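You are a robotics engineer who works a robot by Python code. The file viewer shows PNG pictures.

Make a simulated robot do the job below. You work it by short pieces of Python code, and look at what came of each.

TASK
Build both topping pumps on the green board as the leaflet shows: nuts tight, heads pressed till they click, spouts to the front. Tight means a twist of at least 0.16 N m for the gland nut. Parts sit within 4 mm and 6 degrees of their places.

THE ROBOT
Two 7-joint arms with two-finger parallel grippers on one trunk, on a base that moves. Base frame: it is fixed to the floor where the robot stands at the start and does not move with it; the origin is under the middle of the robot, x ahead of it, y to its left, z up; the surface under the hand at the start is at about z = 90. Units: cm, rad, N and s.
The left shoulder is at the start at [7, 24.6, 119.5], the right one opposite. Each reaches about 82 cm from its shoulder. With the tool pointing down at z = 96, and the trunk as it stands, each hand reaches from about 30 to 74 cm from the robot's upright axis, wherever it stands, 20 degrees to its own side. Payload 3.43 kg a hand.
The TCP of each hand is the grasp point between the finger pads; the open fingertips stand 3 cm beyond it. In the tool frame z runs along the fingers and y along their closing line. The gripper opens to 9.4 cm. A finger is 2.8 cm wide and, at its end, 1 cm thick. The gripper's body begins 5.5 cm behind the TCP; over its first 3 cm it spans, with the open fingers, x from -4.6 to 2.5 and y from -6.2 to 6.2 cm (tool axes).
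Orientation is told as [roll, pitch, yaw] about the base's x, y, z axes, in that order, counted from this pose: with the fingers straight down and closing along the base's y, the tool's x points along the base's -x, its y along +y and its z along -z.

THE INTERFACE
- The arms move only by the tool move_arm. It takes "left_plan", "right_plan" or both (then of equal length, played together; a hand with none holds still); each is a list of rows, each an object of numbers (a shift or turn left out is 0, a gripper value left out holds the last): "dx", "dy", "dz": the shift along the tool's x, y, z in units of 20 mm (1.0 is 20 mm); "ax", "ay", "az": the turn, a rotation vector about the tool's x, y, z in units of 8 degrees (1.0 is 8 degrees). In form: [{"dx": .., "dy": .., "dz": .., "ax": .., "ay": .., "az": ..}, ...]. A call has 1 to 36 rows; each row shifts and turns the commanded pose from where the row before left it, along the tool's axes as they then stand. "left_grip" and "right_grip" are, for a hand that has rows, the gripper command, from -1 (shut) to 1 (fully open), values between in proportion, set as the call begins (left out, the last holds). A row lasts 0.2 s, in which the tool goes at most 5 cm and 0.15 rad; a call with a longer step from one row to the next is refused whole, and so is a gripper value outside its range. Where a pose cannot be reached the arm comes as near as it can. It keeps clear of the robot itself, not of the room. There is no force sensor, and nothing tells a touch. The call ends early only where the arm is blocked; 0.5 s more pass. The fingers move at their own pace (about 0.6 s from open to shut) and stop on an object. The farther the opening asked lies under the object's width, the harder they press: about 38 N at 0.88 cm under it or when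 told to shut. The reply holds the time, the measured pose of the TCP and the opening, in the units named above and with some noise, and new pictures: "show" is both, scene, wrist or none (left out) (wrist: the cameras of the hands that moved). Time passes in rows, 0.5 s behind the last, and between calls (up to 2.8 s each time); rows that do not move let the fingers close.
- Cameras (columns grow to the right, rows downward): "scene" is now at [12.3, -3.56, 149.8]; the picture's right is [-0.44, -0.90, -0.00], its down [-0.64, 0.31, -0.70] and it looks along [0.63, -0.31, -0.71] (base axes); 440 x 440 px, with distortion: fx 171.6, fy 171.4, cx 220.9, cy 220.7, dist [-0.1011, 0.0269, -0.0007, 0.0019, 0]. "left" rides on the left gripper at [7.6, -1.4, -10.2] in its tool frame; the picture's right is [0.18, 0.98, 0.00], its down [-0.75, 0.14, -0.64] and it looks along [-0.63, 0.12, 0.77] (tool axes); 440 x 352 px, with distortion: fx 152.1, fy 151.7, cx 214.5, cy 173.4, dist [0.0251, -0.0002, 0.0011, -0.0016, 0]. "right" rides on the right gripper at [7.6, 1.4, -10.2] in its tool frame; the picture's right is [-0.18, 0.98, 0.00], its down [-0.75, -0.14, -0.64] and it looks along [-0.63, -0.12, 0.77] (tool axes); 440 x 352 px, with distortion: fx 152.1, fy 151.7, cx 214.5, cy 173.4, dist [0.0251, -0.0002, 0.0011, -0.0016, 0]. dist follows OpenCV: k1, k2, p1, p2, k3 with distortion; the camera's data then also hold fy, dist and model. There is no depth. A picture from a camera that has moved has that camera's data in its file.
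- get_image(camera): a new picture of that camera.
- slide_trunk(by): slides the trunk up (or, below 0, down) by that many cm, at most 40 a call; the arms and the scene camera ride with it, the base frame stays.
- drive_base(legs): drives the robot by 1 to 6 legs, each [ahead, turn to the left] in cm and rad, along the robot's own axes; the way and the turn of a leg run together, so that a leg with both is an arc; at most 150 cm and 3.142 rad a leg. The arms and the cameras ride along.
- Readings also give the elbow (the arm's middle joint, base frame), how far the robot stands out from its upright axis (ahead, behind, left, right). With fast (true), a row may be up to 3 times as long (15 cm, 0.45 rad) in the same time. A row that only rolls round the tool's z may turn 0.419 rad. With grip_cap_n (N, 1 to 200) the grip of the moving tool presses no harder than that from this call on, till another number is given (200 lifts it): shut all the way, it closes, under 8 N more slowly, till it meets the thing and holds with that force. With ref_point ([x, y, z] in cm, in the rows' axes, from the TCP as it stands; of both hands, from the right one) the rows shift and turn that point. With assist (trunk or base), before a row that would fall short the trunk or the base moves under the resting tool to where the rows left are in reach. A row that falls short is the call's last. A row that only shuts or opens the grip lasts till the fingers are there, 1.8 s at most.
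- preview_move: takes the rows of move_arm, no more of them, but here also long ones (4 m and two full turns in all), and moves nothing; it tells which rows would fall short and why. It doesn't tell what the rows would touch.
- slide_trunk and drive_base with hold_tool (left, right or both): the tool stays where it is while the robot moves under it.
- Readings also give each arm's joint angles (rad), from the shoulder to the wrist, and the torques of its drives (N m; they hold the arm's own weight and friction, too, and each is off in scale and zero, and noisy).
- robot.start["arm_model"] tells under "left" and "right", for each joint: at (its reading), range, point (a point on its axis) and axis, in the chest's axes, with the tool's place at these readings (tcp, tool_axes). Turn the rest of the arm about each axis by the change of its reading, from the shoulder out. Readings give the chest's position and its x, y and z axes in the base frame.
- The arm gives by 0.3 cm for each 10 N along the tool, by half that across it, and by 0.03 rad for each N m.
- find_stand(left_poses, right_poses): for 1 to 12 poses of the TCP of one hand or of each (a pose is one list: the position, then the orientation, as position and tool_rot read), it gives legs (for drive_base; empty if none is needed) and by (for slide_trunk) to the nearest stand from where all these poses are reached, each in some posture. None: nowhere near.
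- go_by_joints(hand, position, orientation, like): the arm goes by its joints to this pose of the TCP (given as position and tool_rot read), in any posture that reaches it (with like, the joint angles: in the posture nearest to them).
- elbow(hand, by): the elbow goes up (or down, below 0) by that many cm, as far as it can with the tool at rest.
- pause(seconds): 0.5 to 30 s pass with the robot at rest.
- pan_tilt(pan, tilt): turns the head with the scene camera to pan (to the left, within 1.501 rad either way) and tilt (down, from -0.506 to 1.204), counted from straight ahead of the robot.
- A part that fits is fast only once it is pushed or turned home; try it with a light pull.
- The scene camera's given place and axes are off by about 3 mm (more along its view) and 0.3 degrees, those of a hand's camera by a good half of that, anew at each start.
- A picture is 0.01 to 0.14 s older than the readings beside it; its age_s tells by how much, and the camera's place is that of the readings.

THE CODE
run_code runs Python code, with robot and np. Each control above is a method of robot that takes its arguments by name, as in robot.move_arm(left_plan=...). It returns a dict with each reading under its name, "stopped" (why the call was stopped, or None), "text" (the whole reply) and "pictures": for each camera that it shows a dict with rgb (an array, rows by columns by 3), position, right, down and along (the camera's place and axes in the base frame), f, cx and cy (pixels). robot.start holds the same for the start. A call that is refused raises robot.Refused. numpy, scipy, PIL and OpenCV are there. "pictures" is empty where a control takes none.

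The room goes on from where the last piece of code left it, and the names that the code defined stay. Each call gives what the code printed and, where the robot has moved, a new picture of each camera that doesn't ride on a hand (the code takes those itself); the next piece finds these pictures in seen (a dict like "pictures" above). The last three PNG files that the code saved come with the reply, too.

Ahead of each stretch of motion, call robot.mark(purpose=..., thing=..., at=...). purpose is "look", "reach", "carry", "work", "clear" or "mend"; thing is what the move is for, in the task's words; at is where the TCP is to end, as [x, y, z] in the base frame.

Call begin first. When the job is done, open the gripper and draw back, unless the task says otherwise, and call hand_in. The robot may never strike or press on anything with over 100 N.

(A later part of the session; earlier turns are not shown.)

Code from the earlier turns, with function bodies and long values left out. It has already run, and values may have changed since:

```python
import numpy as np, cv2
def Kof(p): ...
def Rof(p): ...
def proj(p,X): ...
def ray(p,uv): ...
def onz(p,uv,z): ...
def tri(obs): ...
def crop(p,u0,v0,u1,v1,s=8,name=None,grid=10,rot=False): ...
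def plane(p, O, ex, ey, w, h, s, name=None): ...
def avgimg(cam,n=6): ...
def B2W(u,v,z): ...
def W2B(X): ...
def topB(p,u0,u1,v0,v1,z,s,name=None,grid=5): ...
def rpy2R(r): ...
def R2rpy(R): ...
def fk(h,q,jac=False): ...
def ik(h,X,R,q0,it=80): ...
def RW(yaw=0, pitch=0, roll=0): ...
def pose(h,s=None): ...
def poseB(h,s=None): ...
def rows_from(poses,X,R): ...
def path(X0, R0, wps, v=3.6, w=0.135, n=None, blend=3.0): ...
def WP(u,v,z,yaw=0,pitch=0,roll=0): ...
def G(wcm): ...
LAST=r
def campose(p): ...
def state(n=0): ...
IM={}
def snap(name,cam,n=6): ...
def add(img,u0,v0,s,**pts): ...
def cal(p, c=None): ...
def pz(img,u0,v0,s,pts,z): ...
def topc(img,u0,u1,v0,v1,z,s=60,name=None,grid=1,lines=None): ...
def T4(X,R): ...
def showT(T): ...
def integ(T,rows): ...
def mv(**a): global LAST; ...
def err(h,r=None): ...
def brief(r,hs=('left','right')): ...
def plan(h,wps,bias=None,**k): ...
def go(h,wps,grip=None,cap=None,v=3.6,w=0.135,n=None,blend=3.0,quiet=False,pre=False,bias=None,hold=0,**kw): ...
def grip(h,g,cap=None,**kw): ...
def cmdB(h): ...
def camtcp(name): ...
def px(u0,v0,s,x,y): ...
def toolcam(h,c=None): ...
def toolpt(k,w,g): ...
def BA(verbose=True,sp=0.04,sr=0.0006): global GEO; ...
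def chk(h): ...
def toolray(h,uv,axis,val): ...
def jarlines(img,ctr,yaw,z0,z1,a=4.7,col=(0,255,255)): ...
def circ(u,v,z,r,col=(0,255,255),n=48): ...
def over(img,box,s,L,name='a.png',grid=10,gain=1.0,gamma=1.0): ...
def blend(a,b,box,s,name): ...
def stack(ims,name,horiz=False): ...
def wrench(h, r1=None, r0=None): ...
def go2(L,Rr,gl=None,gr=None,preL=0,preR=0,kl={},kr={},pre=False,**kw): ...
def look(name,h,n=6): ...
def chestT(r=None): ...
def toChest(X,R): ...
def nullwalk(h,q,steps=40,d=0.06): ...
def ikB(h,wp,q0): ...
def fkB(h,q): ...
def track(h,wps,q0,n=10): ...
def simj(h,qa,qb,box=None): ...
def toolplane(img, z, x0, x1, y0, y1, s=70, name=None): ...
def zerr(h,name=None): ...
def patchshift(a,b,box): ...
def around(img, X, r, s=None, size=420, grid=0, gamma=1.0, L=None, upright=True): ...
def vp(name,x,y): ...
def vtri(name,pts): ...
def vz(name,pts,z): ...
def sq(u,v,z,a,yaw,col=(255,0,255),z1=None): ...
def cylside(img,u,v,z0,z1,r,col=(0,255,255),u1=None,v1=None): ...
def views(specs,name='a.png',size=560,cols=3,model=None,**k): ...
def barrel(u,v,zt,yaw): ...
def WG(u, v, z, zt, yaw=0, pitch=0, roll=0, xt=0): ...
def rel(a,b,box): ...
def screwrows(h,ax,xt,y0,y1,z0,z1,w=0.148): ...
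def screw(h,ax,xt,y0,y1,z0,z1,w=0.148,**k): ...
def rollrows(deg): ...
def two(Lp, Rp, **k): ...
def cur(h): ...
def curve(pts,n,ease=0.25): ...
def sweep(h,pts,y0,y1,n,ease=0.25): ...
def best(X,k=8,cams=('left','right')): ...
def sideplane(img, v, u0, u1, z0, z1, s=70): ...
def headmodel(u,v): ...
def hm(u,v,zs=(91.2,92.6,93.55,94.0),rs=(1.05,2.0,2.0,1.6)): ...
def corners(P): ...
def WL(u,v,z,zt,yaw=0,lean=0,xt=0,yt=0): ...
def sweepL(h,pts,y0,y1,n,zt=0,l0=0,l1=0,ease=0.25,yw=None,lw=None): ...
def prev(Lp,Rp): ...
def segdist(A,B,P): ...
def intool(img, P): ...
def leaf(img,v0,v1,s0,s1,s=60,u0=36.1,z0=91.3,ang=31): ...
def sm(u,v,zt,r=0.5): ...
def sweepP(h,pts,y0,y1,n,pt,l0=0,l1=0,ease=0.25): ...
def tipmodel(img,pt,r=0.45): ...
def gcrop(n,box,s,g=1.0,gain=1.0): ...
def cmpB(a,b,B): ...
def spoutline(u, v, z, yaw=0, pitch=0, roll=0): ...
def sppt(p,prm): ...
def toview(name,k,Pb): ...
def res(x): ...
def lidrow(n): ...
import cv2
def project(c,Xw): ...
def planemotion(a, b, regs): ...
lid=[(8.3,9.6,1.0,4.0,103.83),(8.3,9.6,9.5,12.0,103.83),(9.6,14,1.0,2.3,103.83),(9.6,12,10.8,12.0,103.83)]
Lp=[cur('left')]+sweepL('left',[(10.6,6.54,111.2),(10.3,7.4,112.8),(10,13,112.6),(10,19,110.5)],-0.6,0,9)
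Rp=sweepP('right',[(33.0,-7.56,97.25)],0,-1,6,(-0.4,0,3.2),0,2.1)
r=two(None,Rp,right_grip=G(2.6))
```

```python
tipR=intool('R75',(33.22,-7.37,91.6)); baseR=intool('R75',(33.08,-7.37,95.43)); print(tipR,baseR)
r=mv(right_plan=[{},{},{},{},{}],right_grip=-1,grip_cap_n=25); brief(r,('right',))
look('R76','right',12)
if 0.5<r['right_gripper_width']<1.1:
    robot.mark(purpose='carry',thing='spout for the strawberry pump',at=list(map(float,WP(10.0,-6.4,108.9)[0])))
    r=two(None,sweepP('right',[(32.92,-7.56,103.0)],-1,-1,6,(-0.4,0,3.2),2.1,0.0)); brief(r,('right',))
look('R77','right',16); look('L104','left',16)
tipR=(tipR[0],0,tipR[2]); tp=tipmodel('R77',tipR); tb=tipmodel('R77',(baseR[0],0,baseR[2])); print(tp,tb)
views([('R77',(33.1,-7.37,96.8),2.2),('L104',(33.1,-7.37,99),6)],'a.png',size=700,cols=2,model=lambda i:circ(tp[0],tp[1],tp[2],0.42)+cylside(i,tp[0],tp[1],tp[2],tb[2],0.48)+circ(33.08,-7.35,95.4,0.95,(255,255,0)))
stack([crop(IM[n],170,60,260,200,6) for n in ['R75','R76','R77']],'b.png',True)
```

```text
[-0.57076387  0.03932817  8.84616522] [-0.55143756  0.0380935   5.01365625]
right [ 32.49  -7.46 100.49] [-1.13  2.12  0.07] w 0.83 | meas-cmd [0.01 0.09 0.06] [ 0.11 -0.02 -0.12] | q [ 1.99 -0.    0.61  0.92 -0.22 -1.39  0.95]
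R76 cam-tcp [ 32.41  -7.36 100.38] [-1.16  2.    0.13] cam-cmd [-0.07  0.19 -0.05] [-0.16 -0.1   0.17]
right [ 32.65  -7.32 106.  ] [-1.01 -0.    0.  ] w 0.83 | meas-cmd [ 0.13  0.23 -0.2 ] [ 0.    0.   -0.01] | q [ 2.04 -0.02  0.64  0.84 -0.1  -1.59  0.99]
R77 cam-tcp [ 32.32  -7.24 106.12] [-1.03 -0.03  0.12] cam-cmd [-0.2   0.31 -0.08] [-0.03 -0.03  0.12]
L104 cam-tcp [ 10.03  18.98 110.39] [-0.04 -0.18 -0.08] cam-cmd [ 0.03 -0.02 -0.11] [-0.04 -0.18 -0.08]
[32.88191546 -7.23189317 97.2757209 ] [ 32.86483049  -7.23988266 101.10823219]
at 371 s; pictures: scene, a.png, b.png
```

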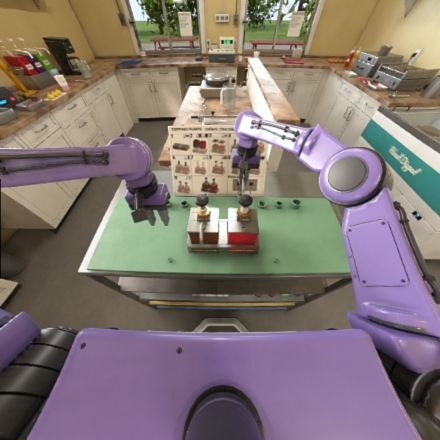

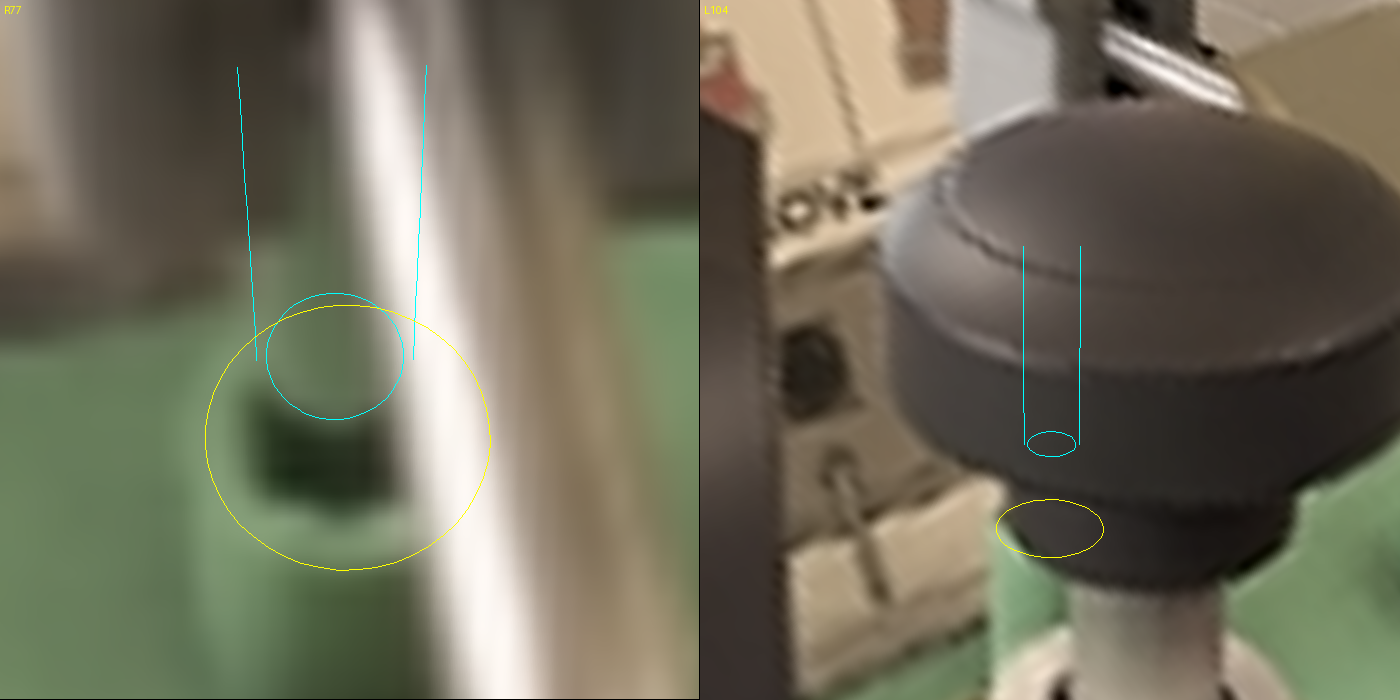

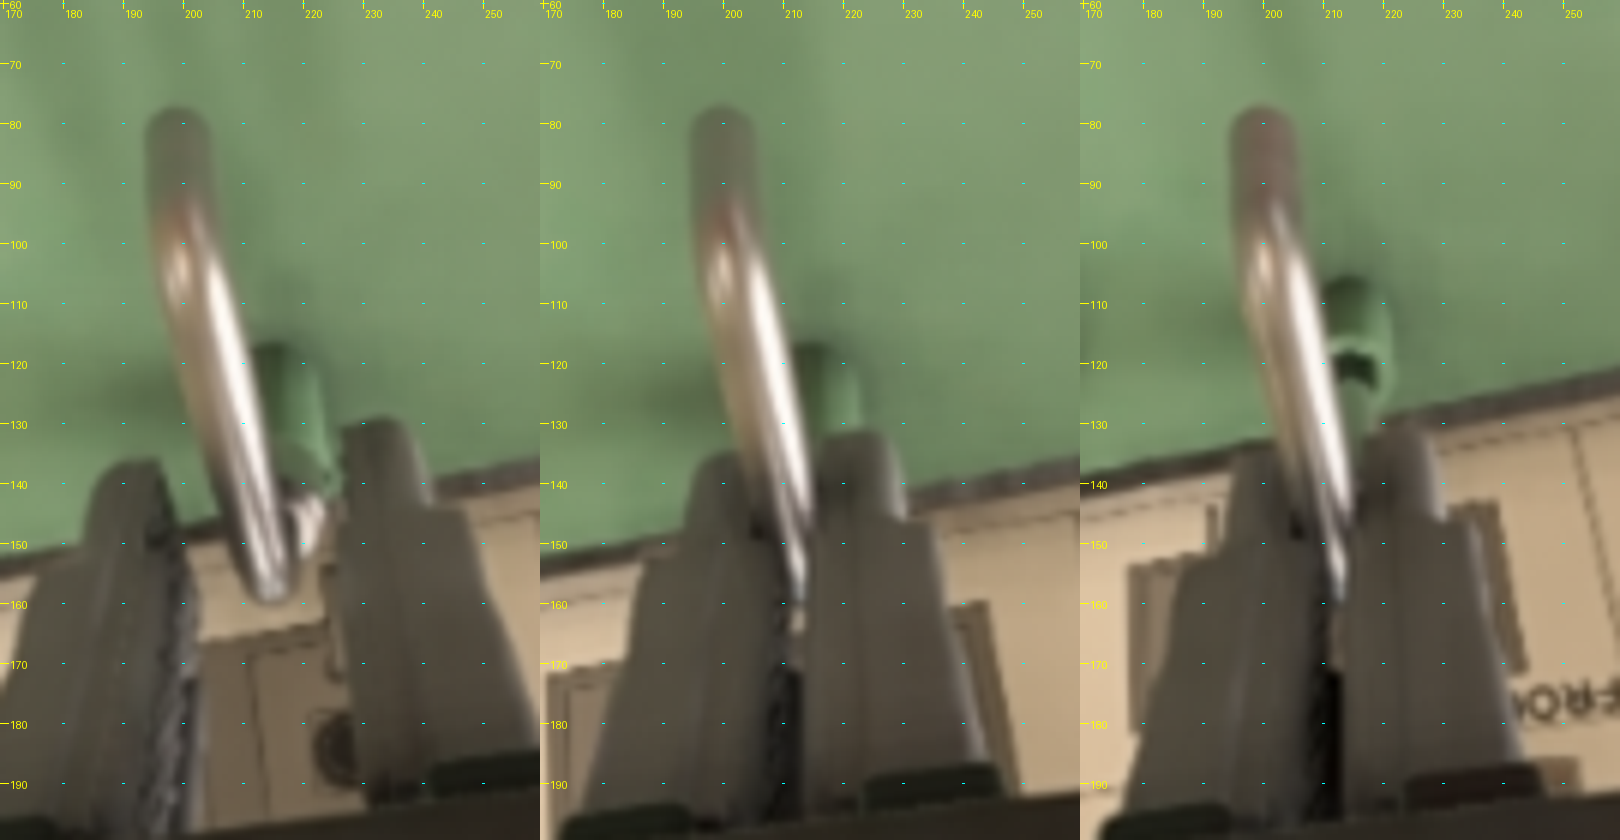

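```python
Rp=sweepP('right',[(31.3,-8.7,102.5),(24,-12,107),(15,-12.5,107.8),(11,-9.5,107.2),(10.5,-6.33,105.2)],-1,-1,18,tipR,0,0)
prev(None,Rp)
r=two(None,Rp); brief(r,('right',))
look('R78','right',16); snap('S40','scene',24); look('L105','left',16)
tp=tipmodel('R78',tipR); print(tp)
topc('R78',8,13,-9,-4,103.88,140,'b.png')
views([('R78',(10.5,-6.3,104.5),2.2),('S40',(10.5,-6.3,106),5)],'a.png',size=700,cols=2,model=lambda i:circ(tp[0],tp[1],tp[2],0.42)+circ(tp[0],tp[1],103.88,0.55,(255,0,0)))
stack([sideplane('R78',6.55,3,13,101,110,80),sideplane('L105',6.55,3,13,101,110,80)],'c.png',True)
```

```text
right 18 max step 2.33 cm 0.000 rad
every row is in reach
right [ 10.05  -6.14 114.08] [-1.01 -0.06 -0.11] w 0.83 | meas-cmd [0.12 0.18 0.03] [-0.11  0.06 -0.01] | q [ 2.74  0.26  0.73  1.91 -0.12 -1.34  1.28]
R78 cam-tcp [  9.76  -6.03 114.09] [-0.99 -0.1  -0.08] cam-cmd [-0.17  0.29  0.04] [ 0.01 -0.1  -0.08]
L105 cam-tcp [ 10.03  19.01 110.4 ] [-0.05 -0.16 -0.09] cam-cmd [ 0.03  0.01 -0.1 ] [-0.05 -0.16 -0.09]
[ 10.31655318  -6.05296287 105.24231572]
at 375 s; pictures: scene, b.png, a.png, c.png
```

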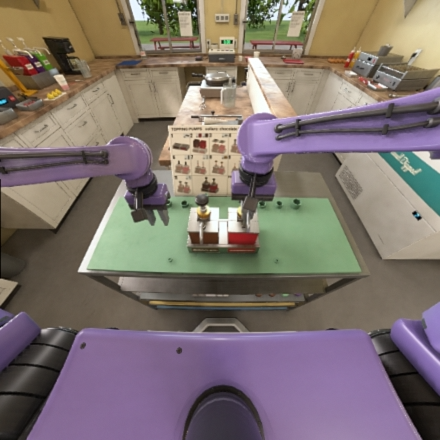

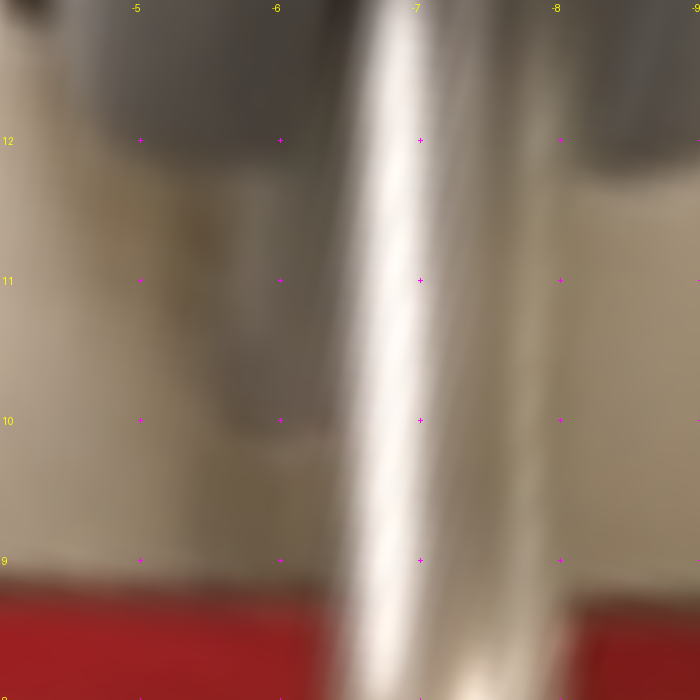

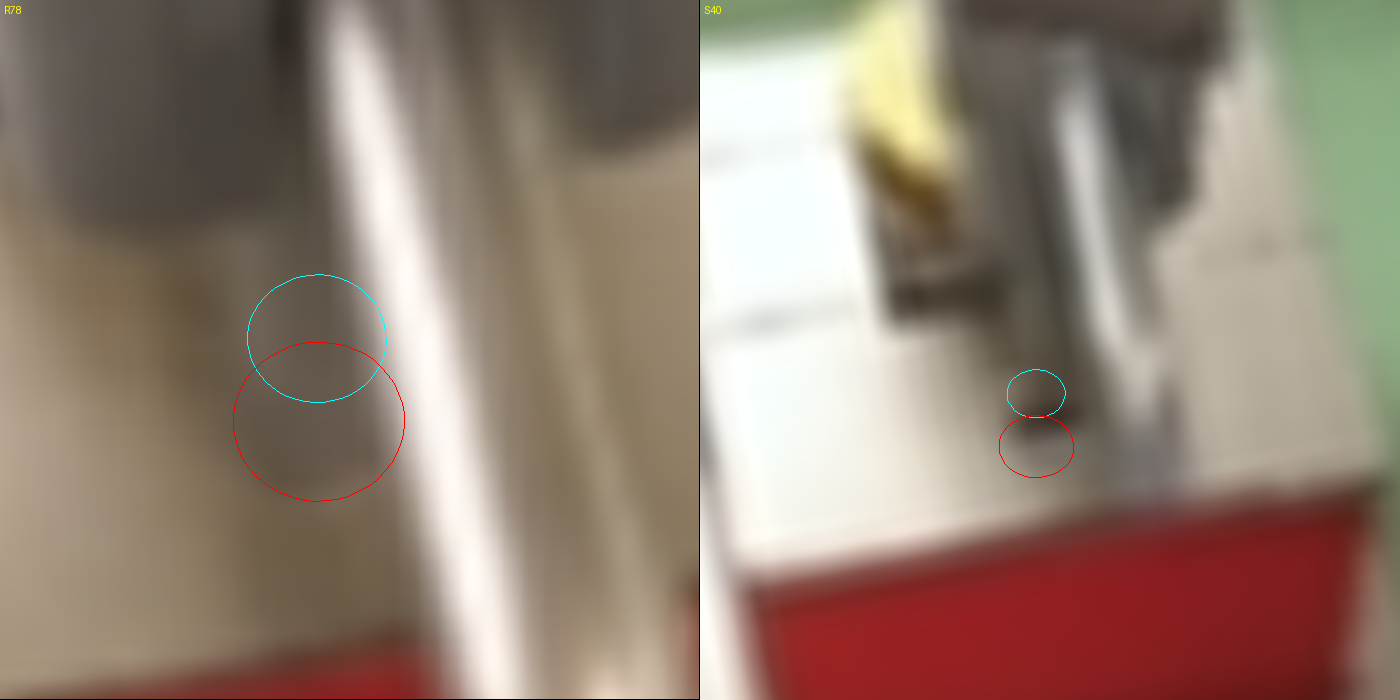

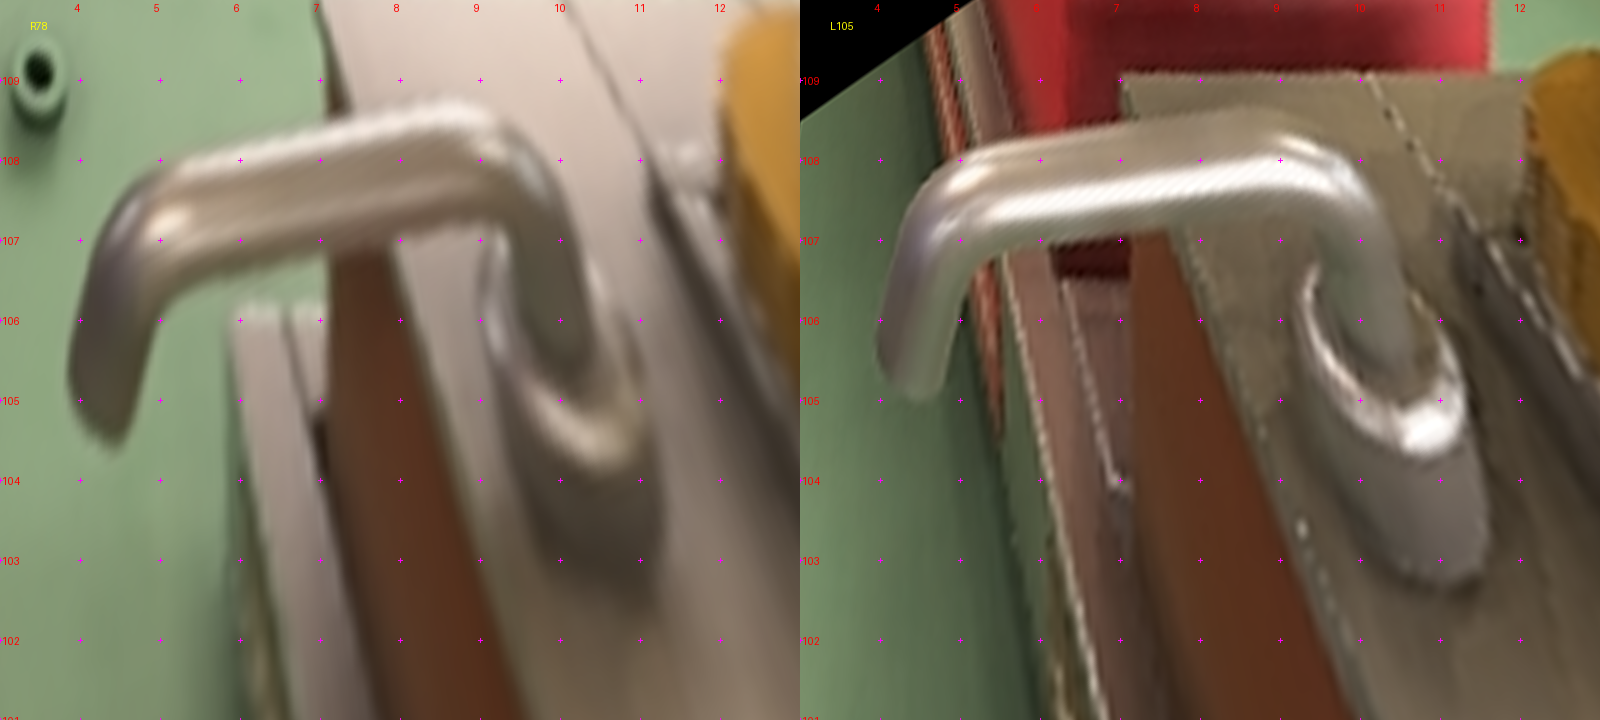

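```python
stack([topc('R71',7.5,14,-12,-0.5,103.88,100),topc('R78',7.5,14,-12,-0.5,103.88,100)],'a.png',False)
```

```text
at 375 s; pictures: a.png
```

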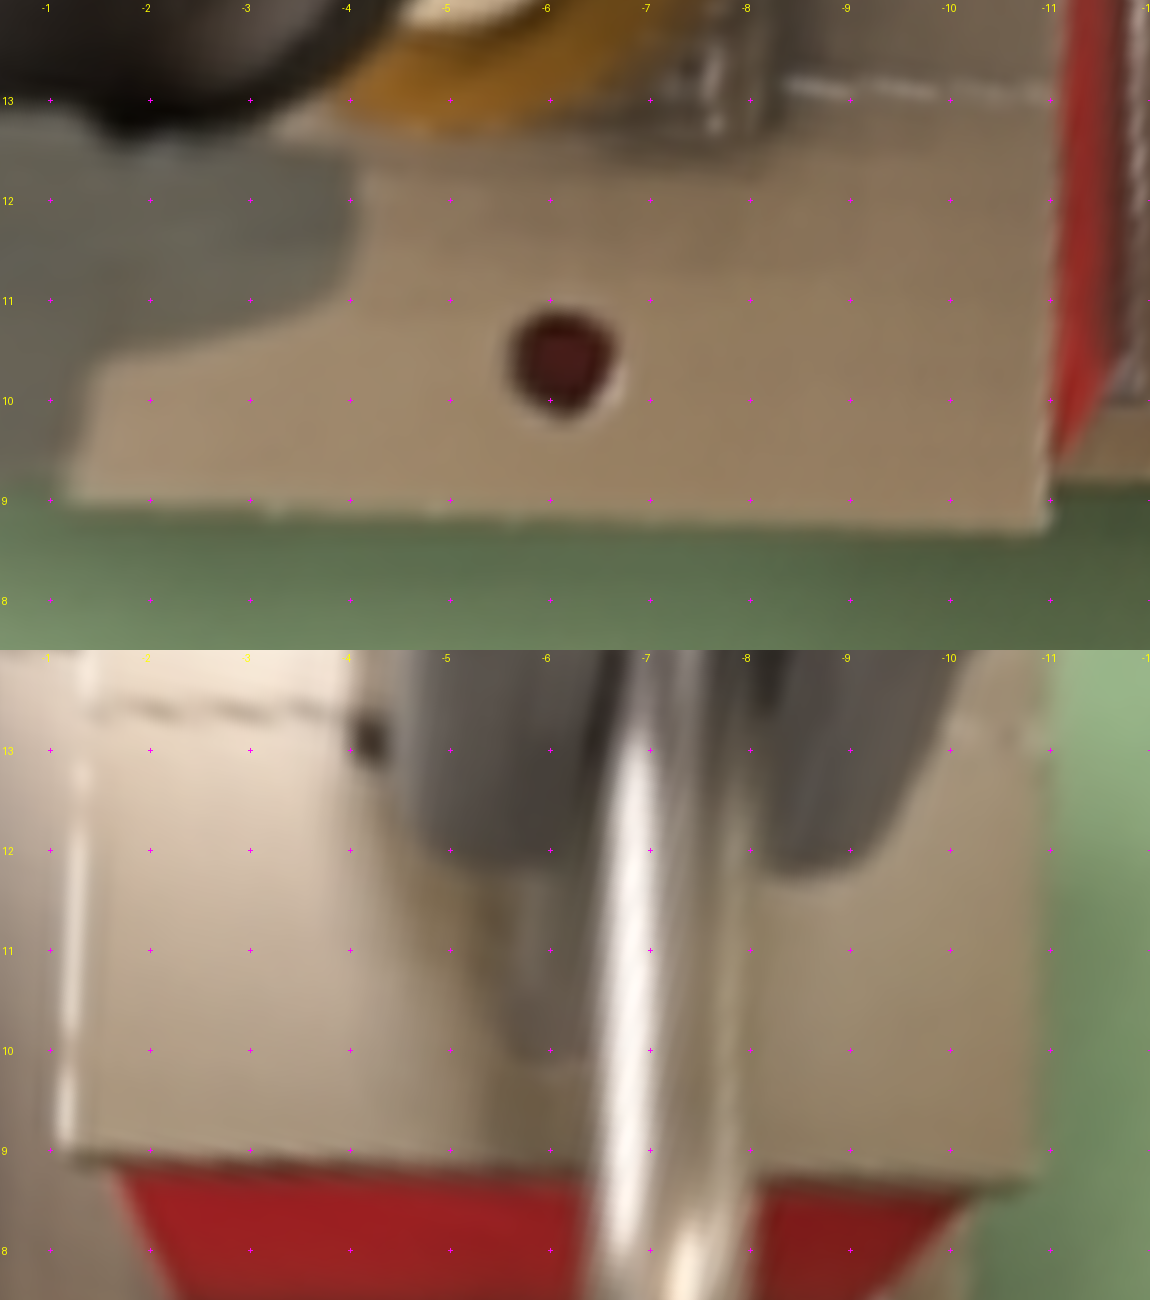

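```python
r0R=dict(LAST); H=(10.61,-6.33)
r=two(None,sweepP('right',[(*H,104.5),(*H,103.2)],-1,-1,5,tipR,0,0,ease=0)); brief(r,('right',)); f=wrench('right',LAST,r0R)[0]; print(f)
if err('right')[0][2]<0.35:
    r0R=dict(LAST)
    r=two(None,sweepP('right',[(*H,100.5)],-1,-1,6,tipR,0,0,ease=0)); brief(r,('right',)); print(wrench('right',LAST,r0R)[0])
    robot.mark(purpose='work',thing='spout for the strawberry pump',at=list(map(float,WP(10.04,-6.33,108.9)[0])))
    look('R79','right',8)
    for zt_ in (100.15,99.7,99.0):
        r=two(None,sweepP('right',[(*H,zt_)],-1,-1,2,tipR,0,0,ease=0)); print(zt_,np.round(err('right')[0],2),wrench('right',LAST,r0R)[0],r['right_joint torques'])
look('R80','right',12)
stack([crop(IM[n],160,60,270,180,6) for n in ['R78','R80']],'b.png',True)
```

```text
right [ 10.02  -6.17 111.94] [-1.13 -0.23  0.  ] w 0.83 | meas-cmd [-0.02  0.15 -0.11] [ 0.    0.23 -0.13] | q [ 2.7   0.26  0.73  1.93 -0.18 -1.28  1.28]
[0.3 0.3 1. ]
right [ 10.15  -6.23 109.38] [-1.13 -0.11  0.  ] w 0.83 | meas-cmd [0.11 0.09 0.03] [ 0.    0.11 -0.13] | q [ 2.67  0.23  0.7   1.96 -0.23 -1.19  1.26]
[ 2.6  1.  -0.2]
R79 cam-tcp [  9.93  -6.18 109.37] [-1.03 -0.18  0.02] cam-cmd [-0.11  0.14  0.02] [-0.03 -0.18  0.02]
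100.15 [0.1  0.13 0.07] [ 2.7  1.2 -0.3] [7.7, 2.63, 4.0, -5.95, -0.13, 0.03, -0.17]
99.7 [0.03 0.14 0.21] [3.5 0.5 6.5] [5.8, 0.98, 3.13, -4.08, 0.03, 0.16, -0.17]
99.0 [-0.    0.16  0.9 ] [ 9.5  2.1 21.7] [2.1, -2.55, 1.02, 1.01, 0.35, 0.45, -0.16]
R80 cam-tcp [  9.94  -6.2  108.84] [-1.01  0.38  0.09] cam-cmd [-0.1   0.12  0.99] [-0.01  0.38  0.09]
at 380 s; pictures: scene, b.png
```

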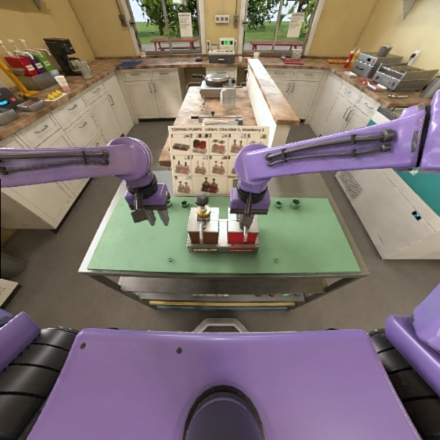

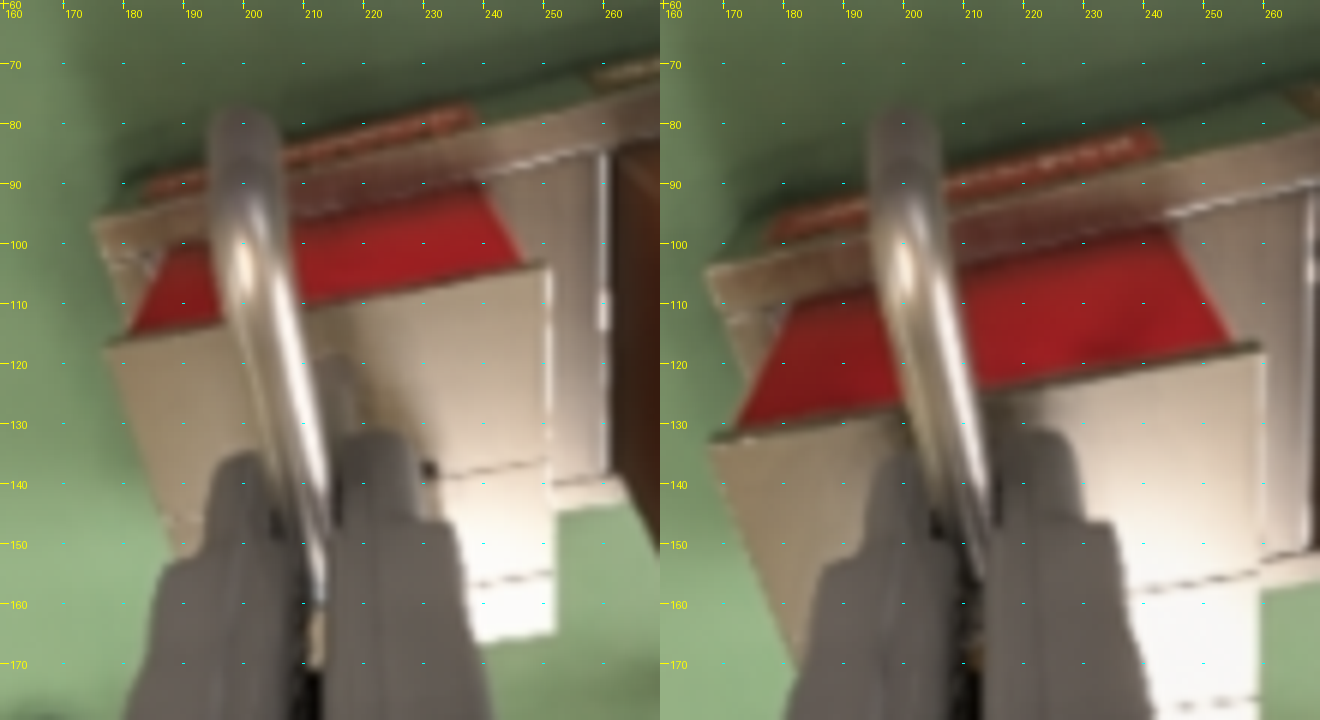

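```python
r=two(None,[WL(10.63,-6.33,99.45,tipR[2],-1,0,xt=tipR[0]),WL(10.68,-6.33,99.75,tipR[2],-1,0,xt=tipR[0]),WL(10.76,-6.33,99.82,tipR[2],-1,0,xt=tipR[0])],grip_cap_n=6); print(r['right_gripper_width'],np.round(err('right')[0],2),wrench('right',LAST,r0R)[0],r['right_joint torques'])
look('R81','right',12)
robot.mark(purpose='clear',thing='spout for the strawberry pump',at=list(map(float,WP(10,-19,110.5)[0])))
r=mv(right_plan=[{}],right_grip=G(1.7),show='wrist'); seq=[r['pictures']['right']]; print(r['time_s'],r['right_gripper_width'],np.round(err('right')[0],2))
for i in range(4):
    g=robot.get_image(camera='right'); seq.append(g['pictures']['right']); print(g.get('time_s'),end=' ')
look('R82','right',12)
stack([crop(IM['R81'],175,60,235,170,5)]+[crop(p,175,60,235,170,5) for p in seq[:3]]+[crop(IM['R82'],175,60,235,170,5)],'b.png',True)
```

```text
0.83 [-0.09  0.17  0.09] [1.  0.8 3.3] [6.57, 2.1, 3.26, -5.62, -0.19, 0.17, -0.15]
R81 cam-tcp [ 10.16  -6.07 108.81] [-1.09 -0.14  0.03] cam-cmd [-0.03  0.25  0.14] [-0.09 -0.14  0.03]
381.6 1.72 [ 0.01  0.15 -0.07]
None None None None R82 cam-tcp [ 10.04  -6.16 108.74] [-1.04 -0.18 -0.09] cam-cmd [-0.15  0.16  0.07] [-0.04 -0.18 -0.09]
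at 382 s; pictures: scene, b.png
```

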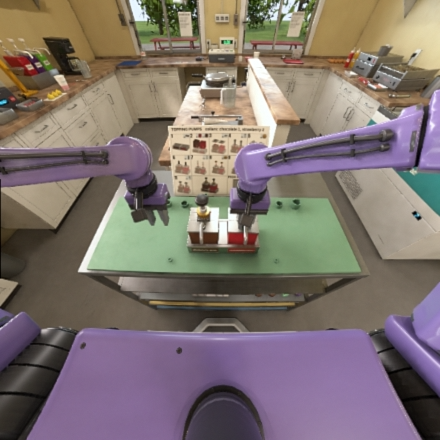

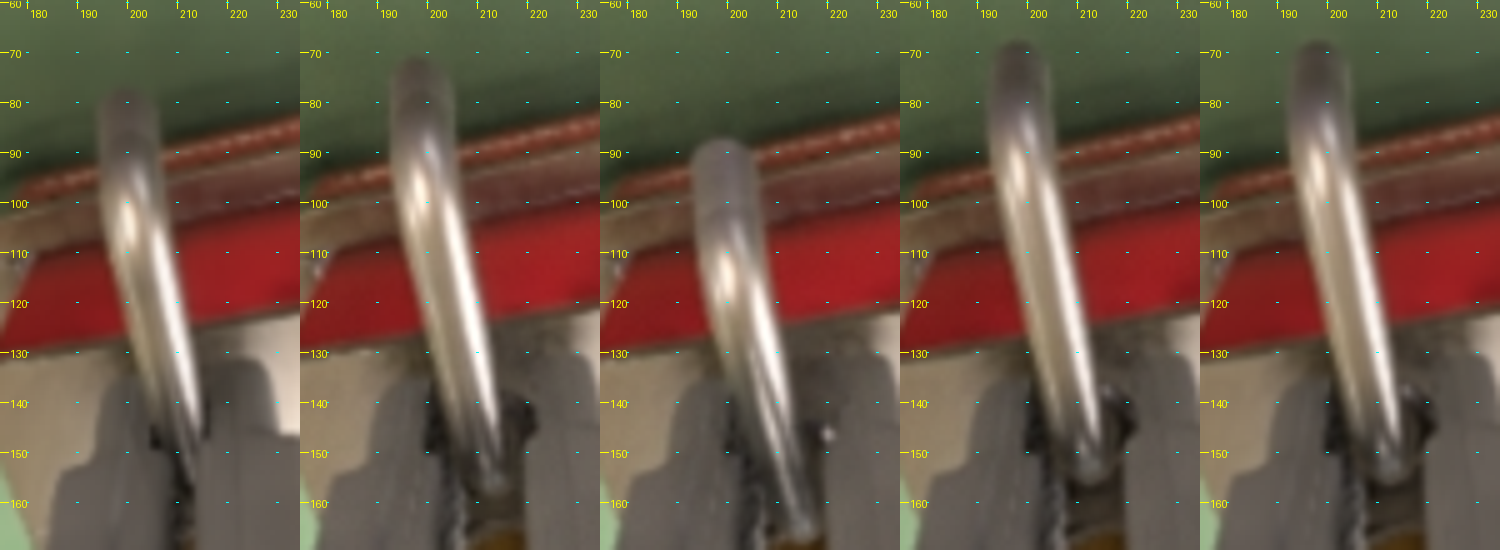

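```python
print([p.get('age_s') for p in seq]); print(g['text'][:300])
stack([crop(p,170,55,245,175,4) for p in seq],'b.png',True)
rl=[(8.3,9.6,-4.3,-0.9,103.88),(8.3,9.6,-11.3,-9.0,103.88),(9.6,14,-2.0,-0.9,103.88),(9.6,12,-11.4,-10.3,103.88)]
ll=[(8.3,9.8,1.0,4.5,103.83),(9.8,14,1.0,2.3,103.83)]
for n in ['R80','R82']: print(n,planemotion('R81',n,rl),planemotion('R81',n,ll))
def nozzle(n,h='right'):
    # sub-pixel place of the nozzle's outer end: (column, row)
    im=IM[n]['rgb'].astype(float) if isinstance(n,str) else n['rgb'].astype(float)
    m=im[...,1]-(im[...,0]+im[...,2])/2
    c0,c1=(186,212) if h=='right' else (204,240)
    sub=cv2.resize(m[56:92,c0:c1],None,fx=8,fy=8,interpolation=cv2.INTER_CUBIC); bg=np.median(sub[:24]); mask=sub<bg*0.5
    rows=np.where(mask.sum(1)>=24)[0]; r0=rows[0]; cc=np.where(mask[r0+16:r0+40].mean(0)>0.5)[0]
    return round(c0+(cc.mean()+.5)/8-.5,2),round(56+(r0+.5)/8-.5,2)
print([nozzle(n) for n in ['R80','R81','R82']],[nozzle(p) for p in seq if p is not seq[1]])
```

```text
[0.097, 0.087, 0.088, 0.088, 0.088]
taken
R80 [ 0.002  0.01  -0.004  0.997] [ 0.204  0.187 -0.44   1.006]
R82 [-0.069  0.01   0.169  1.005] [-0.045  0.034  0.097  0.999]
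[(np.float64(199.88), np.float64(76.94)), (np.float64(200.12), np.float64(76.94)), (np.float64(198.19), np.float64(67.94))] [(np.float64(198.44), np.float64(71.06)), (np.float64(198.38), np.float64(68.06)), (np.float64(198.31), np.float64(67.94)), (np.float64(198.38), np.float64(67.94))]
at 382 s; pictures: b.png
```

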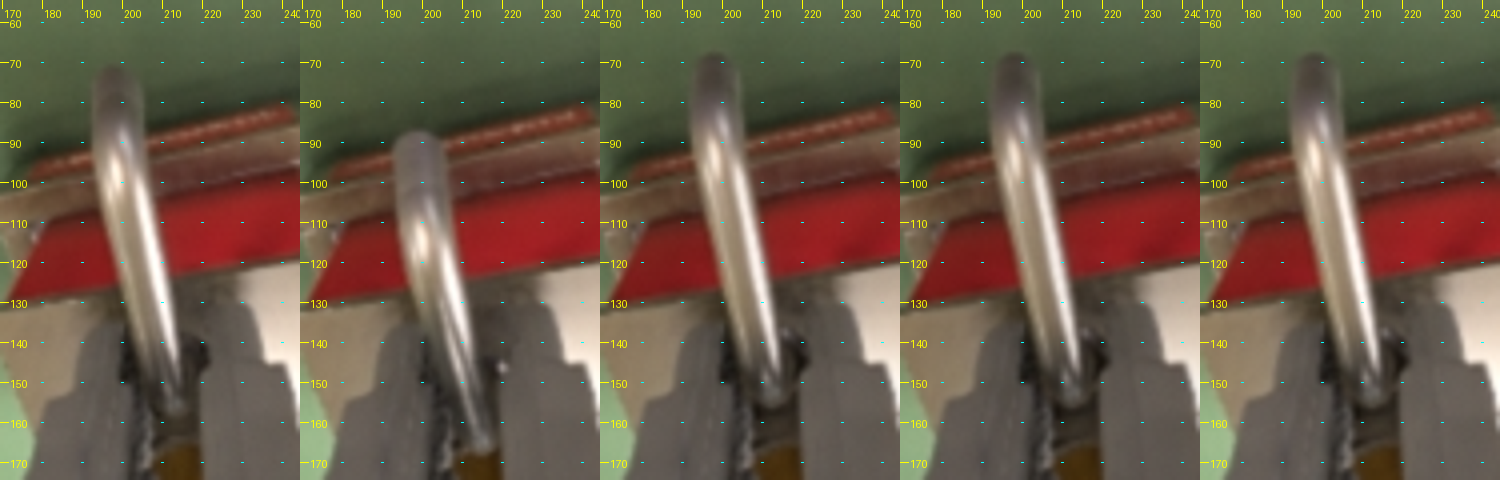

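```python
robot.mark(purpose='mend',thing='spout for the strawberry pump',at=list(map(float,WP(10.3,-6.33,108.5)[0])))
Bp=(10.62,-6.33,103.93)
r=two(None,[WL(10.70,-6.33,103.93,5.1,-1,2,xt=-0.5),WL(10.65,-6.33,103.93,5.1,-1,6,xt=-0.45),WL(*Bp,5.05,-1,9.5,xt=-0.4)]); brief(r,('right',))
look('R83','right',8); r0R=dict(LAST)
r=two(None,[WL(*Bp,5.05,-1,9.5,xt=-0.4)]*2+[WL(*Bp,4.85,-1,9.5,xt=-0.4),WL(*Bp,4.65,-1,9.5,xt=-0.4)],right_grip=G(1.3)); brief(r,('right',)); print(wrench('right',LAST,r0R)[0])
look('R84','right',8)
print([nozzle(n) for n in ['R81','R83','R84']])
stack([crop(IM[n],170,55,245,175,6) for n in ['R81','R83','R84']],'b.png',True)
```

```text
right [  9.43  -6.16 108.78] [-1.06  9.23  0.11] w 1.72 | meas-cmd [ 0.03  0.15 -0.06] [ 0.29  0.27 -0.02] | q [ 2.77  0.21  0.69  2.1  -0.41 -0.98  1.33]
R83 cam-tcp [  9.23  -6.2  108.82] [-0.96  9.16 -0.  ] cam-cmd [-0.16  0.11 -0.02] [ 0.03 -0.34  0.17]
right [  9.61  -6.19 108.56] [-1.23  9.34 -0.03] w 1.35 | meas-cmd [0.15 0.12 0.11] [ 0.17  0.16 -0.21] | q [ 2.76  0.2   0.69  2.1  -0.41 -0.97  1.32]
[ 2.6 -2.6  6.5]
R84 cam-tcp [  9.56  -6.27 108.73] [-1.04  9.47  0.01] cam-cmd [0.1  0.04 0.28] [-0.05 -0.03  0.18]
[(np.float64(200.12), np.float64(76.94)), (np.float64(204.25), np.float64(70.19)), (np.float64(202.25), np.float64(69.81))]
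at 385 s; pictures: scene, b.png
```

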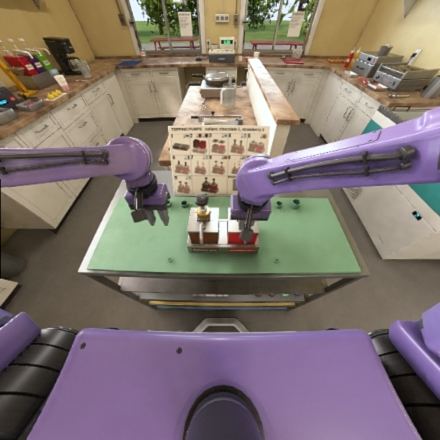

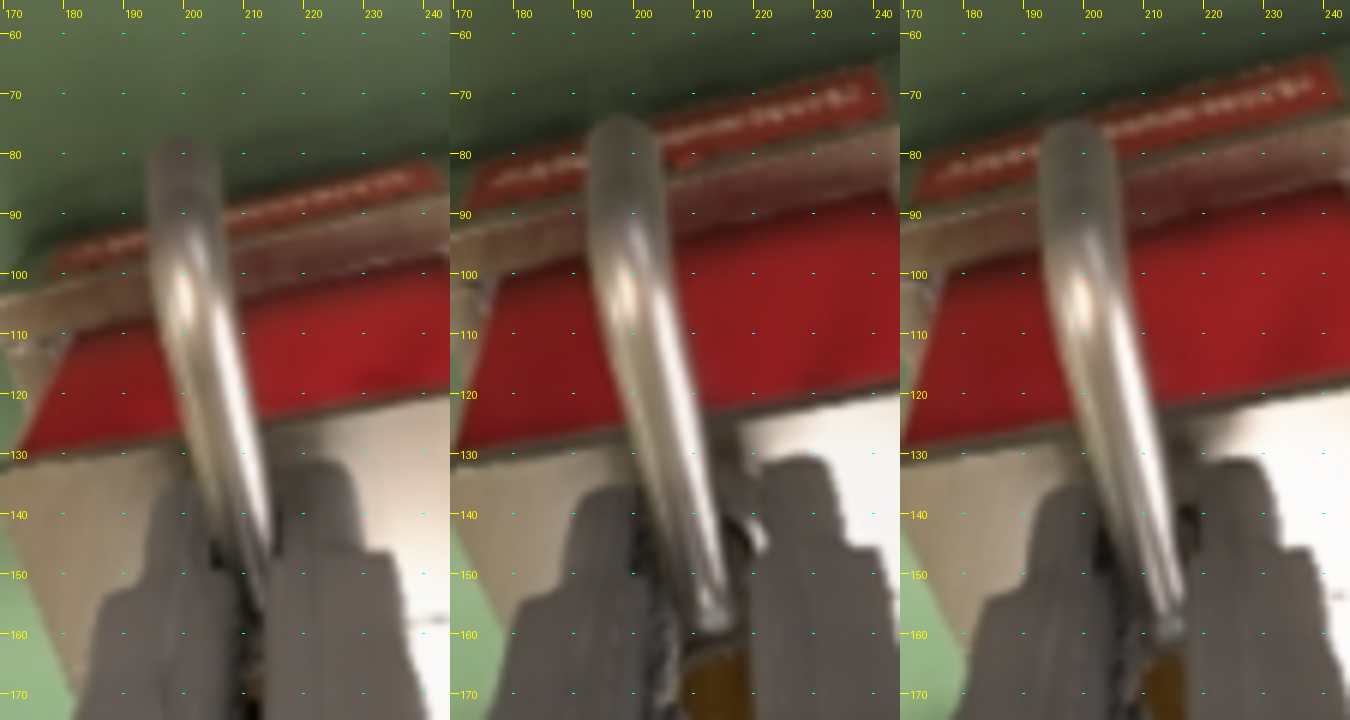

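```python
r=mv(right_plan=[{},{},{},{}],right_grip=-1,grip_cap_n=20); brief(r,('right',))
look('R85','right',8)
pt=(-0.4,0,4.72)
Rp=[WL(10.64,-6.33,104.0,4.72,-1,7,xt=-0.4),WL(10.66,-6.33,104.3,4.72,-1,3,xt=-0.4),WL(10.66,-6.33,105.0,4.72,-1,0,xt=-0.4)]+[WL(10.66,-6.33,z_,4.72,-1,0,xt=-0.4) for z_ in (106.3,107.7,109.0)]
r=two(None,Rp); brief(r,('right',))
look('R86','right',16); snap('S41','scene',24)
print([nozzle(n) for n in ['R78','R86']])
stack([gcrop(n,(175,55,245,175),6,1,1.4) for n in ['R78','R85','R86']],'b.png',True)
stack([topc('R78',7.5,14,-12,-0.5,103.88,100),topc('R86',7.5,14,-12,-0.5,103.88,100)],'a.png',False)
views([(n,(10.5,-6.3,106),5) for n in ['S40','S41']],'c.png',size=600,cols=2)
print(tipmodel('R86',(-0.4,0,8.56)))
```

```text
right [  9.48  -6.17 108.64] [-1.11  9.8   0.09] w 0.84 | meas-cmd [0.02 0.14 0.19] [ 0.28 -0.3  -0.08] | q [ 2.77  0.2   0.69  2.1  -0.42 -0.97  1.33]
R85 cam-tcp [  9.48  -6.16 108.58] [-1.14  9.63  0.04] cam-cmd [0.02 0.15 0.13] [-0.15  0.13  0.21]
right [ 10.25  -6.23 113.82] [-1.24  0.11 -0.  ] w 0.83 | meas-cmd [-0.01  0.09  0.1 ] [-0.   -0.11 -0.24] | q [ 2.72  0.26  0.74  1.91 -0.15 -1.34  1.29]
R86 cam-tcp [ 10.17  -6.16 113.73] [-1.15 -0.01 -0.04] cam-cmd [-0.09  0.16  0.01] [-0.15 -0.01 -0.04]
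[(np.float64(200.25), np.float64(76.69)), (np.float64(201.28), np.float64(75.56))]
[ 10.5710895   -6.16969664 105.16931511]
at 388 s; pictures: scene, b.png, a.png, c.png
```

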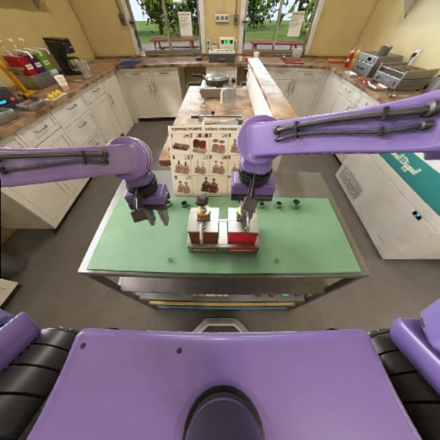

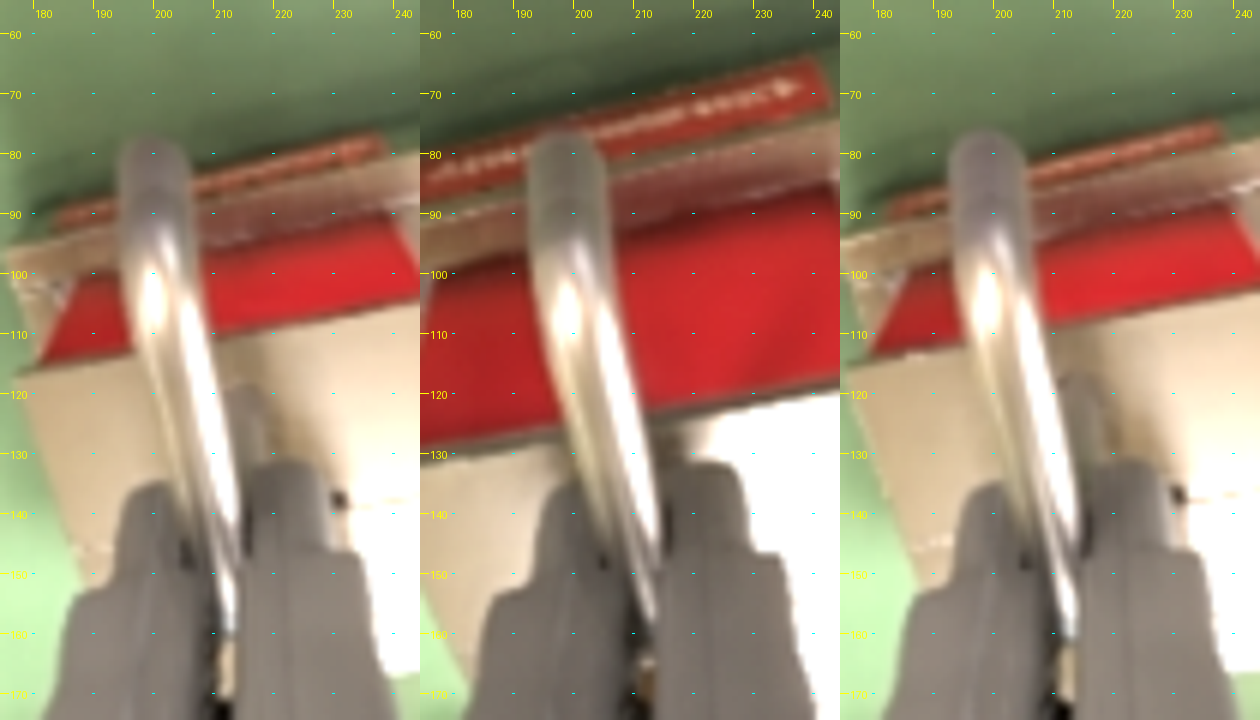

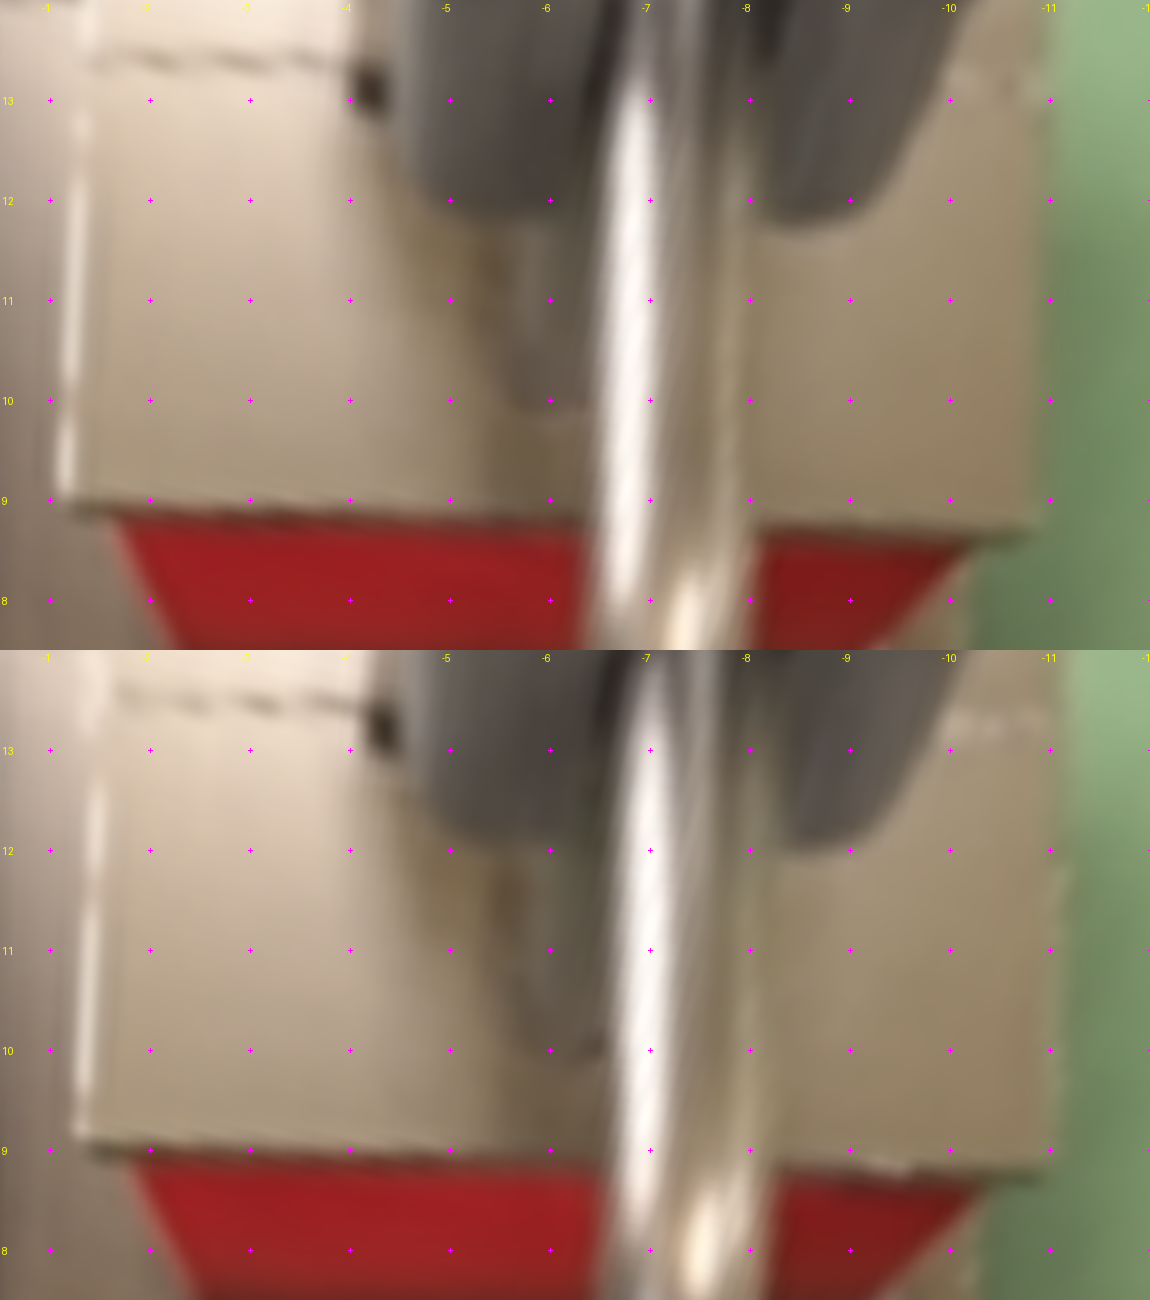

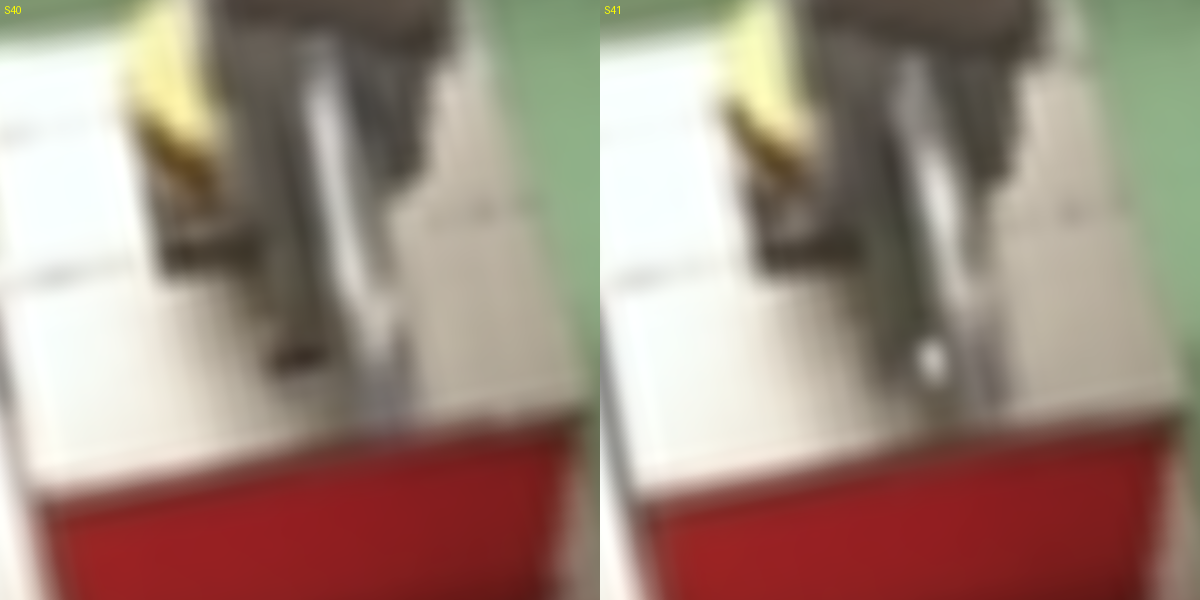

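```python
def RB(u,z,v=-6.36): return WL(u,v,z,4.72,-1.2,0,xt=-0.4)
r0R=dict(LAST)
r=two(None,[RB(10.6,z_) for z_ in (108.5,108.0,107.5,107.0)]); print(np.round(err('right')[0],2),wrench('right',LAST,r0R)[0])
if err('right')[0][2]<0.35:
    r=two(None,[RB(10.62,z_) for z_ in (106.2,105.4,104.7,104.2)]); r0R=dict(LAST); snap('Rw0','right',12); print(np.round(err('right')[0],2),r['right_joint torques'])
    for i,u_ in enumerate((10.77,10.92)):
        r=two(None,[RB(u_,104.2)]); snap('Rw%d'%(i+1),'right',12)
        print(u_,np.round(err('right')[0],2),wrench('right',LAST,r0R)[0],r['right_joint torques'],'own',planemotion('Rw0','Rw%d'%(i+1),rl),'other',planemotion('Rw0','Rw%d'%(i+1),ll),nozzle('Rw%d'%(i+1)))
```

```text
Traceback (most recent call last):
  File "code184", line 3, in <module>
    r=two(None,[RB(10.6,z_) for z_ in (108.5,108.0,107.5,107.0)]); print(np.round(err('right')[0],2),wrench('right',LAST,r0R)[0])
                ~~^^^^^^^^^
  File "code184", line 1, in RB
    def RB(u,z,v=-6.36): return WL(u,v,z,4.72,-1.2,0,xt=-0.4)
                                ~~^^^^^^^^^^^^^^^^^^^^^^^^^^^
  File "code119", line 3, in WL
    R=RW(yaw,0,0)@Rot_.from_euler('y',-lean,degrees=True).as_matrix()
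      ~~^^^^^^^^^
ValueError: matmul: Input operand 0 does not have enough dimensions (has 0, gufunc core with signature (n?,k),(k,m?)->(n?,m?) requires 1)
at 388 s; pictures: none, as the robot has not moved
```

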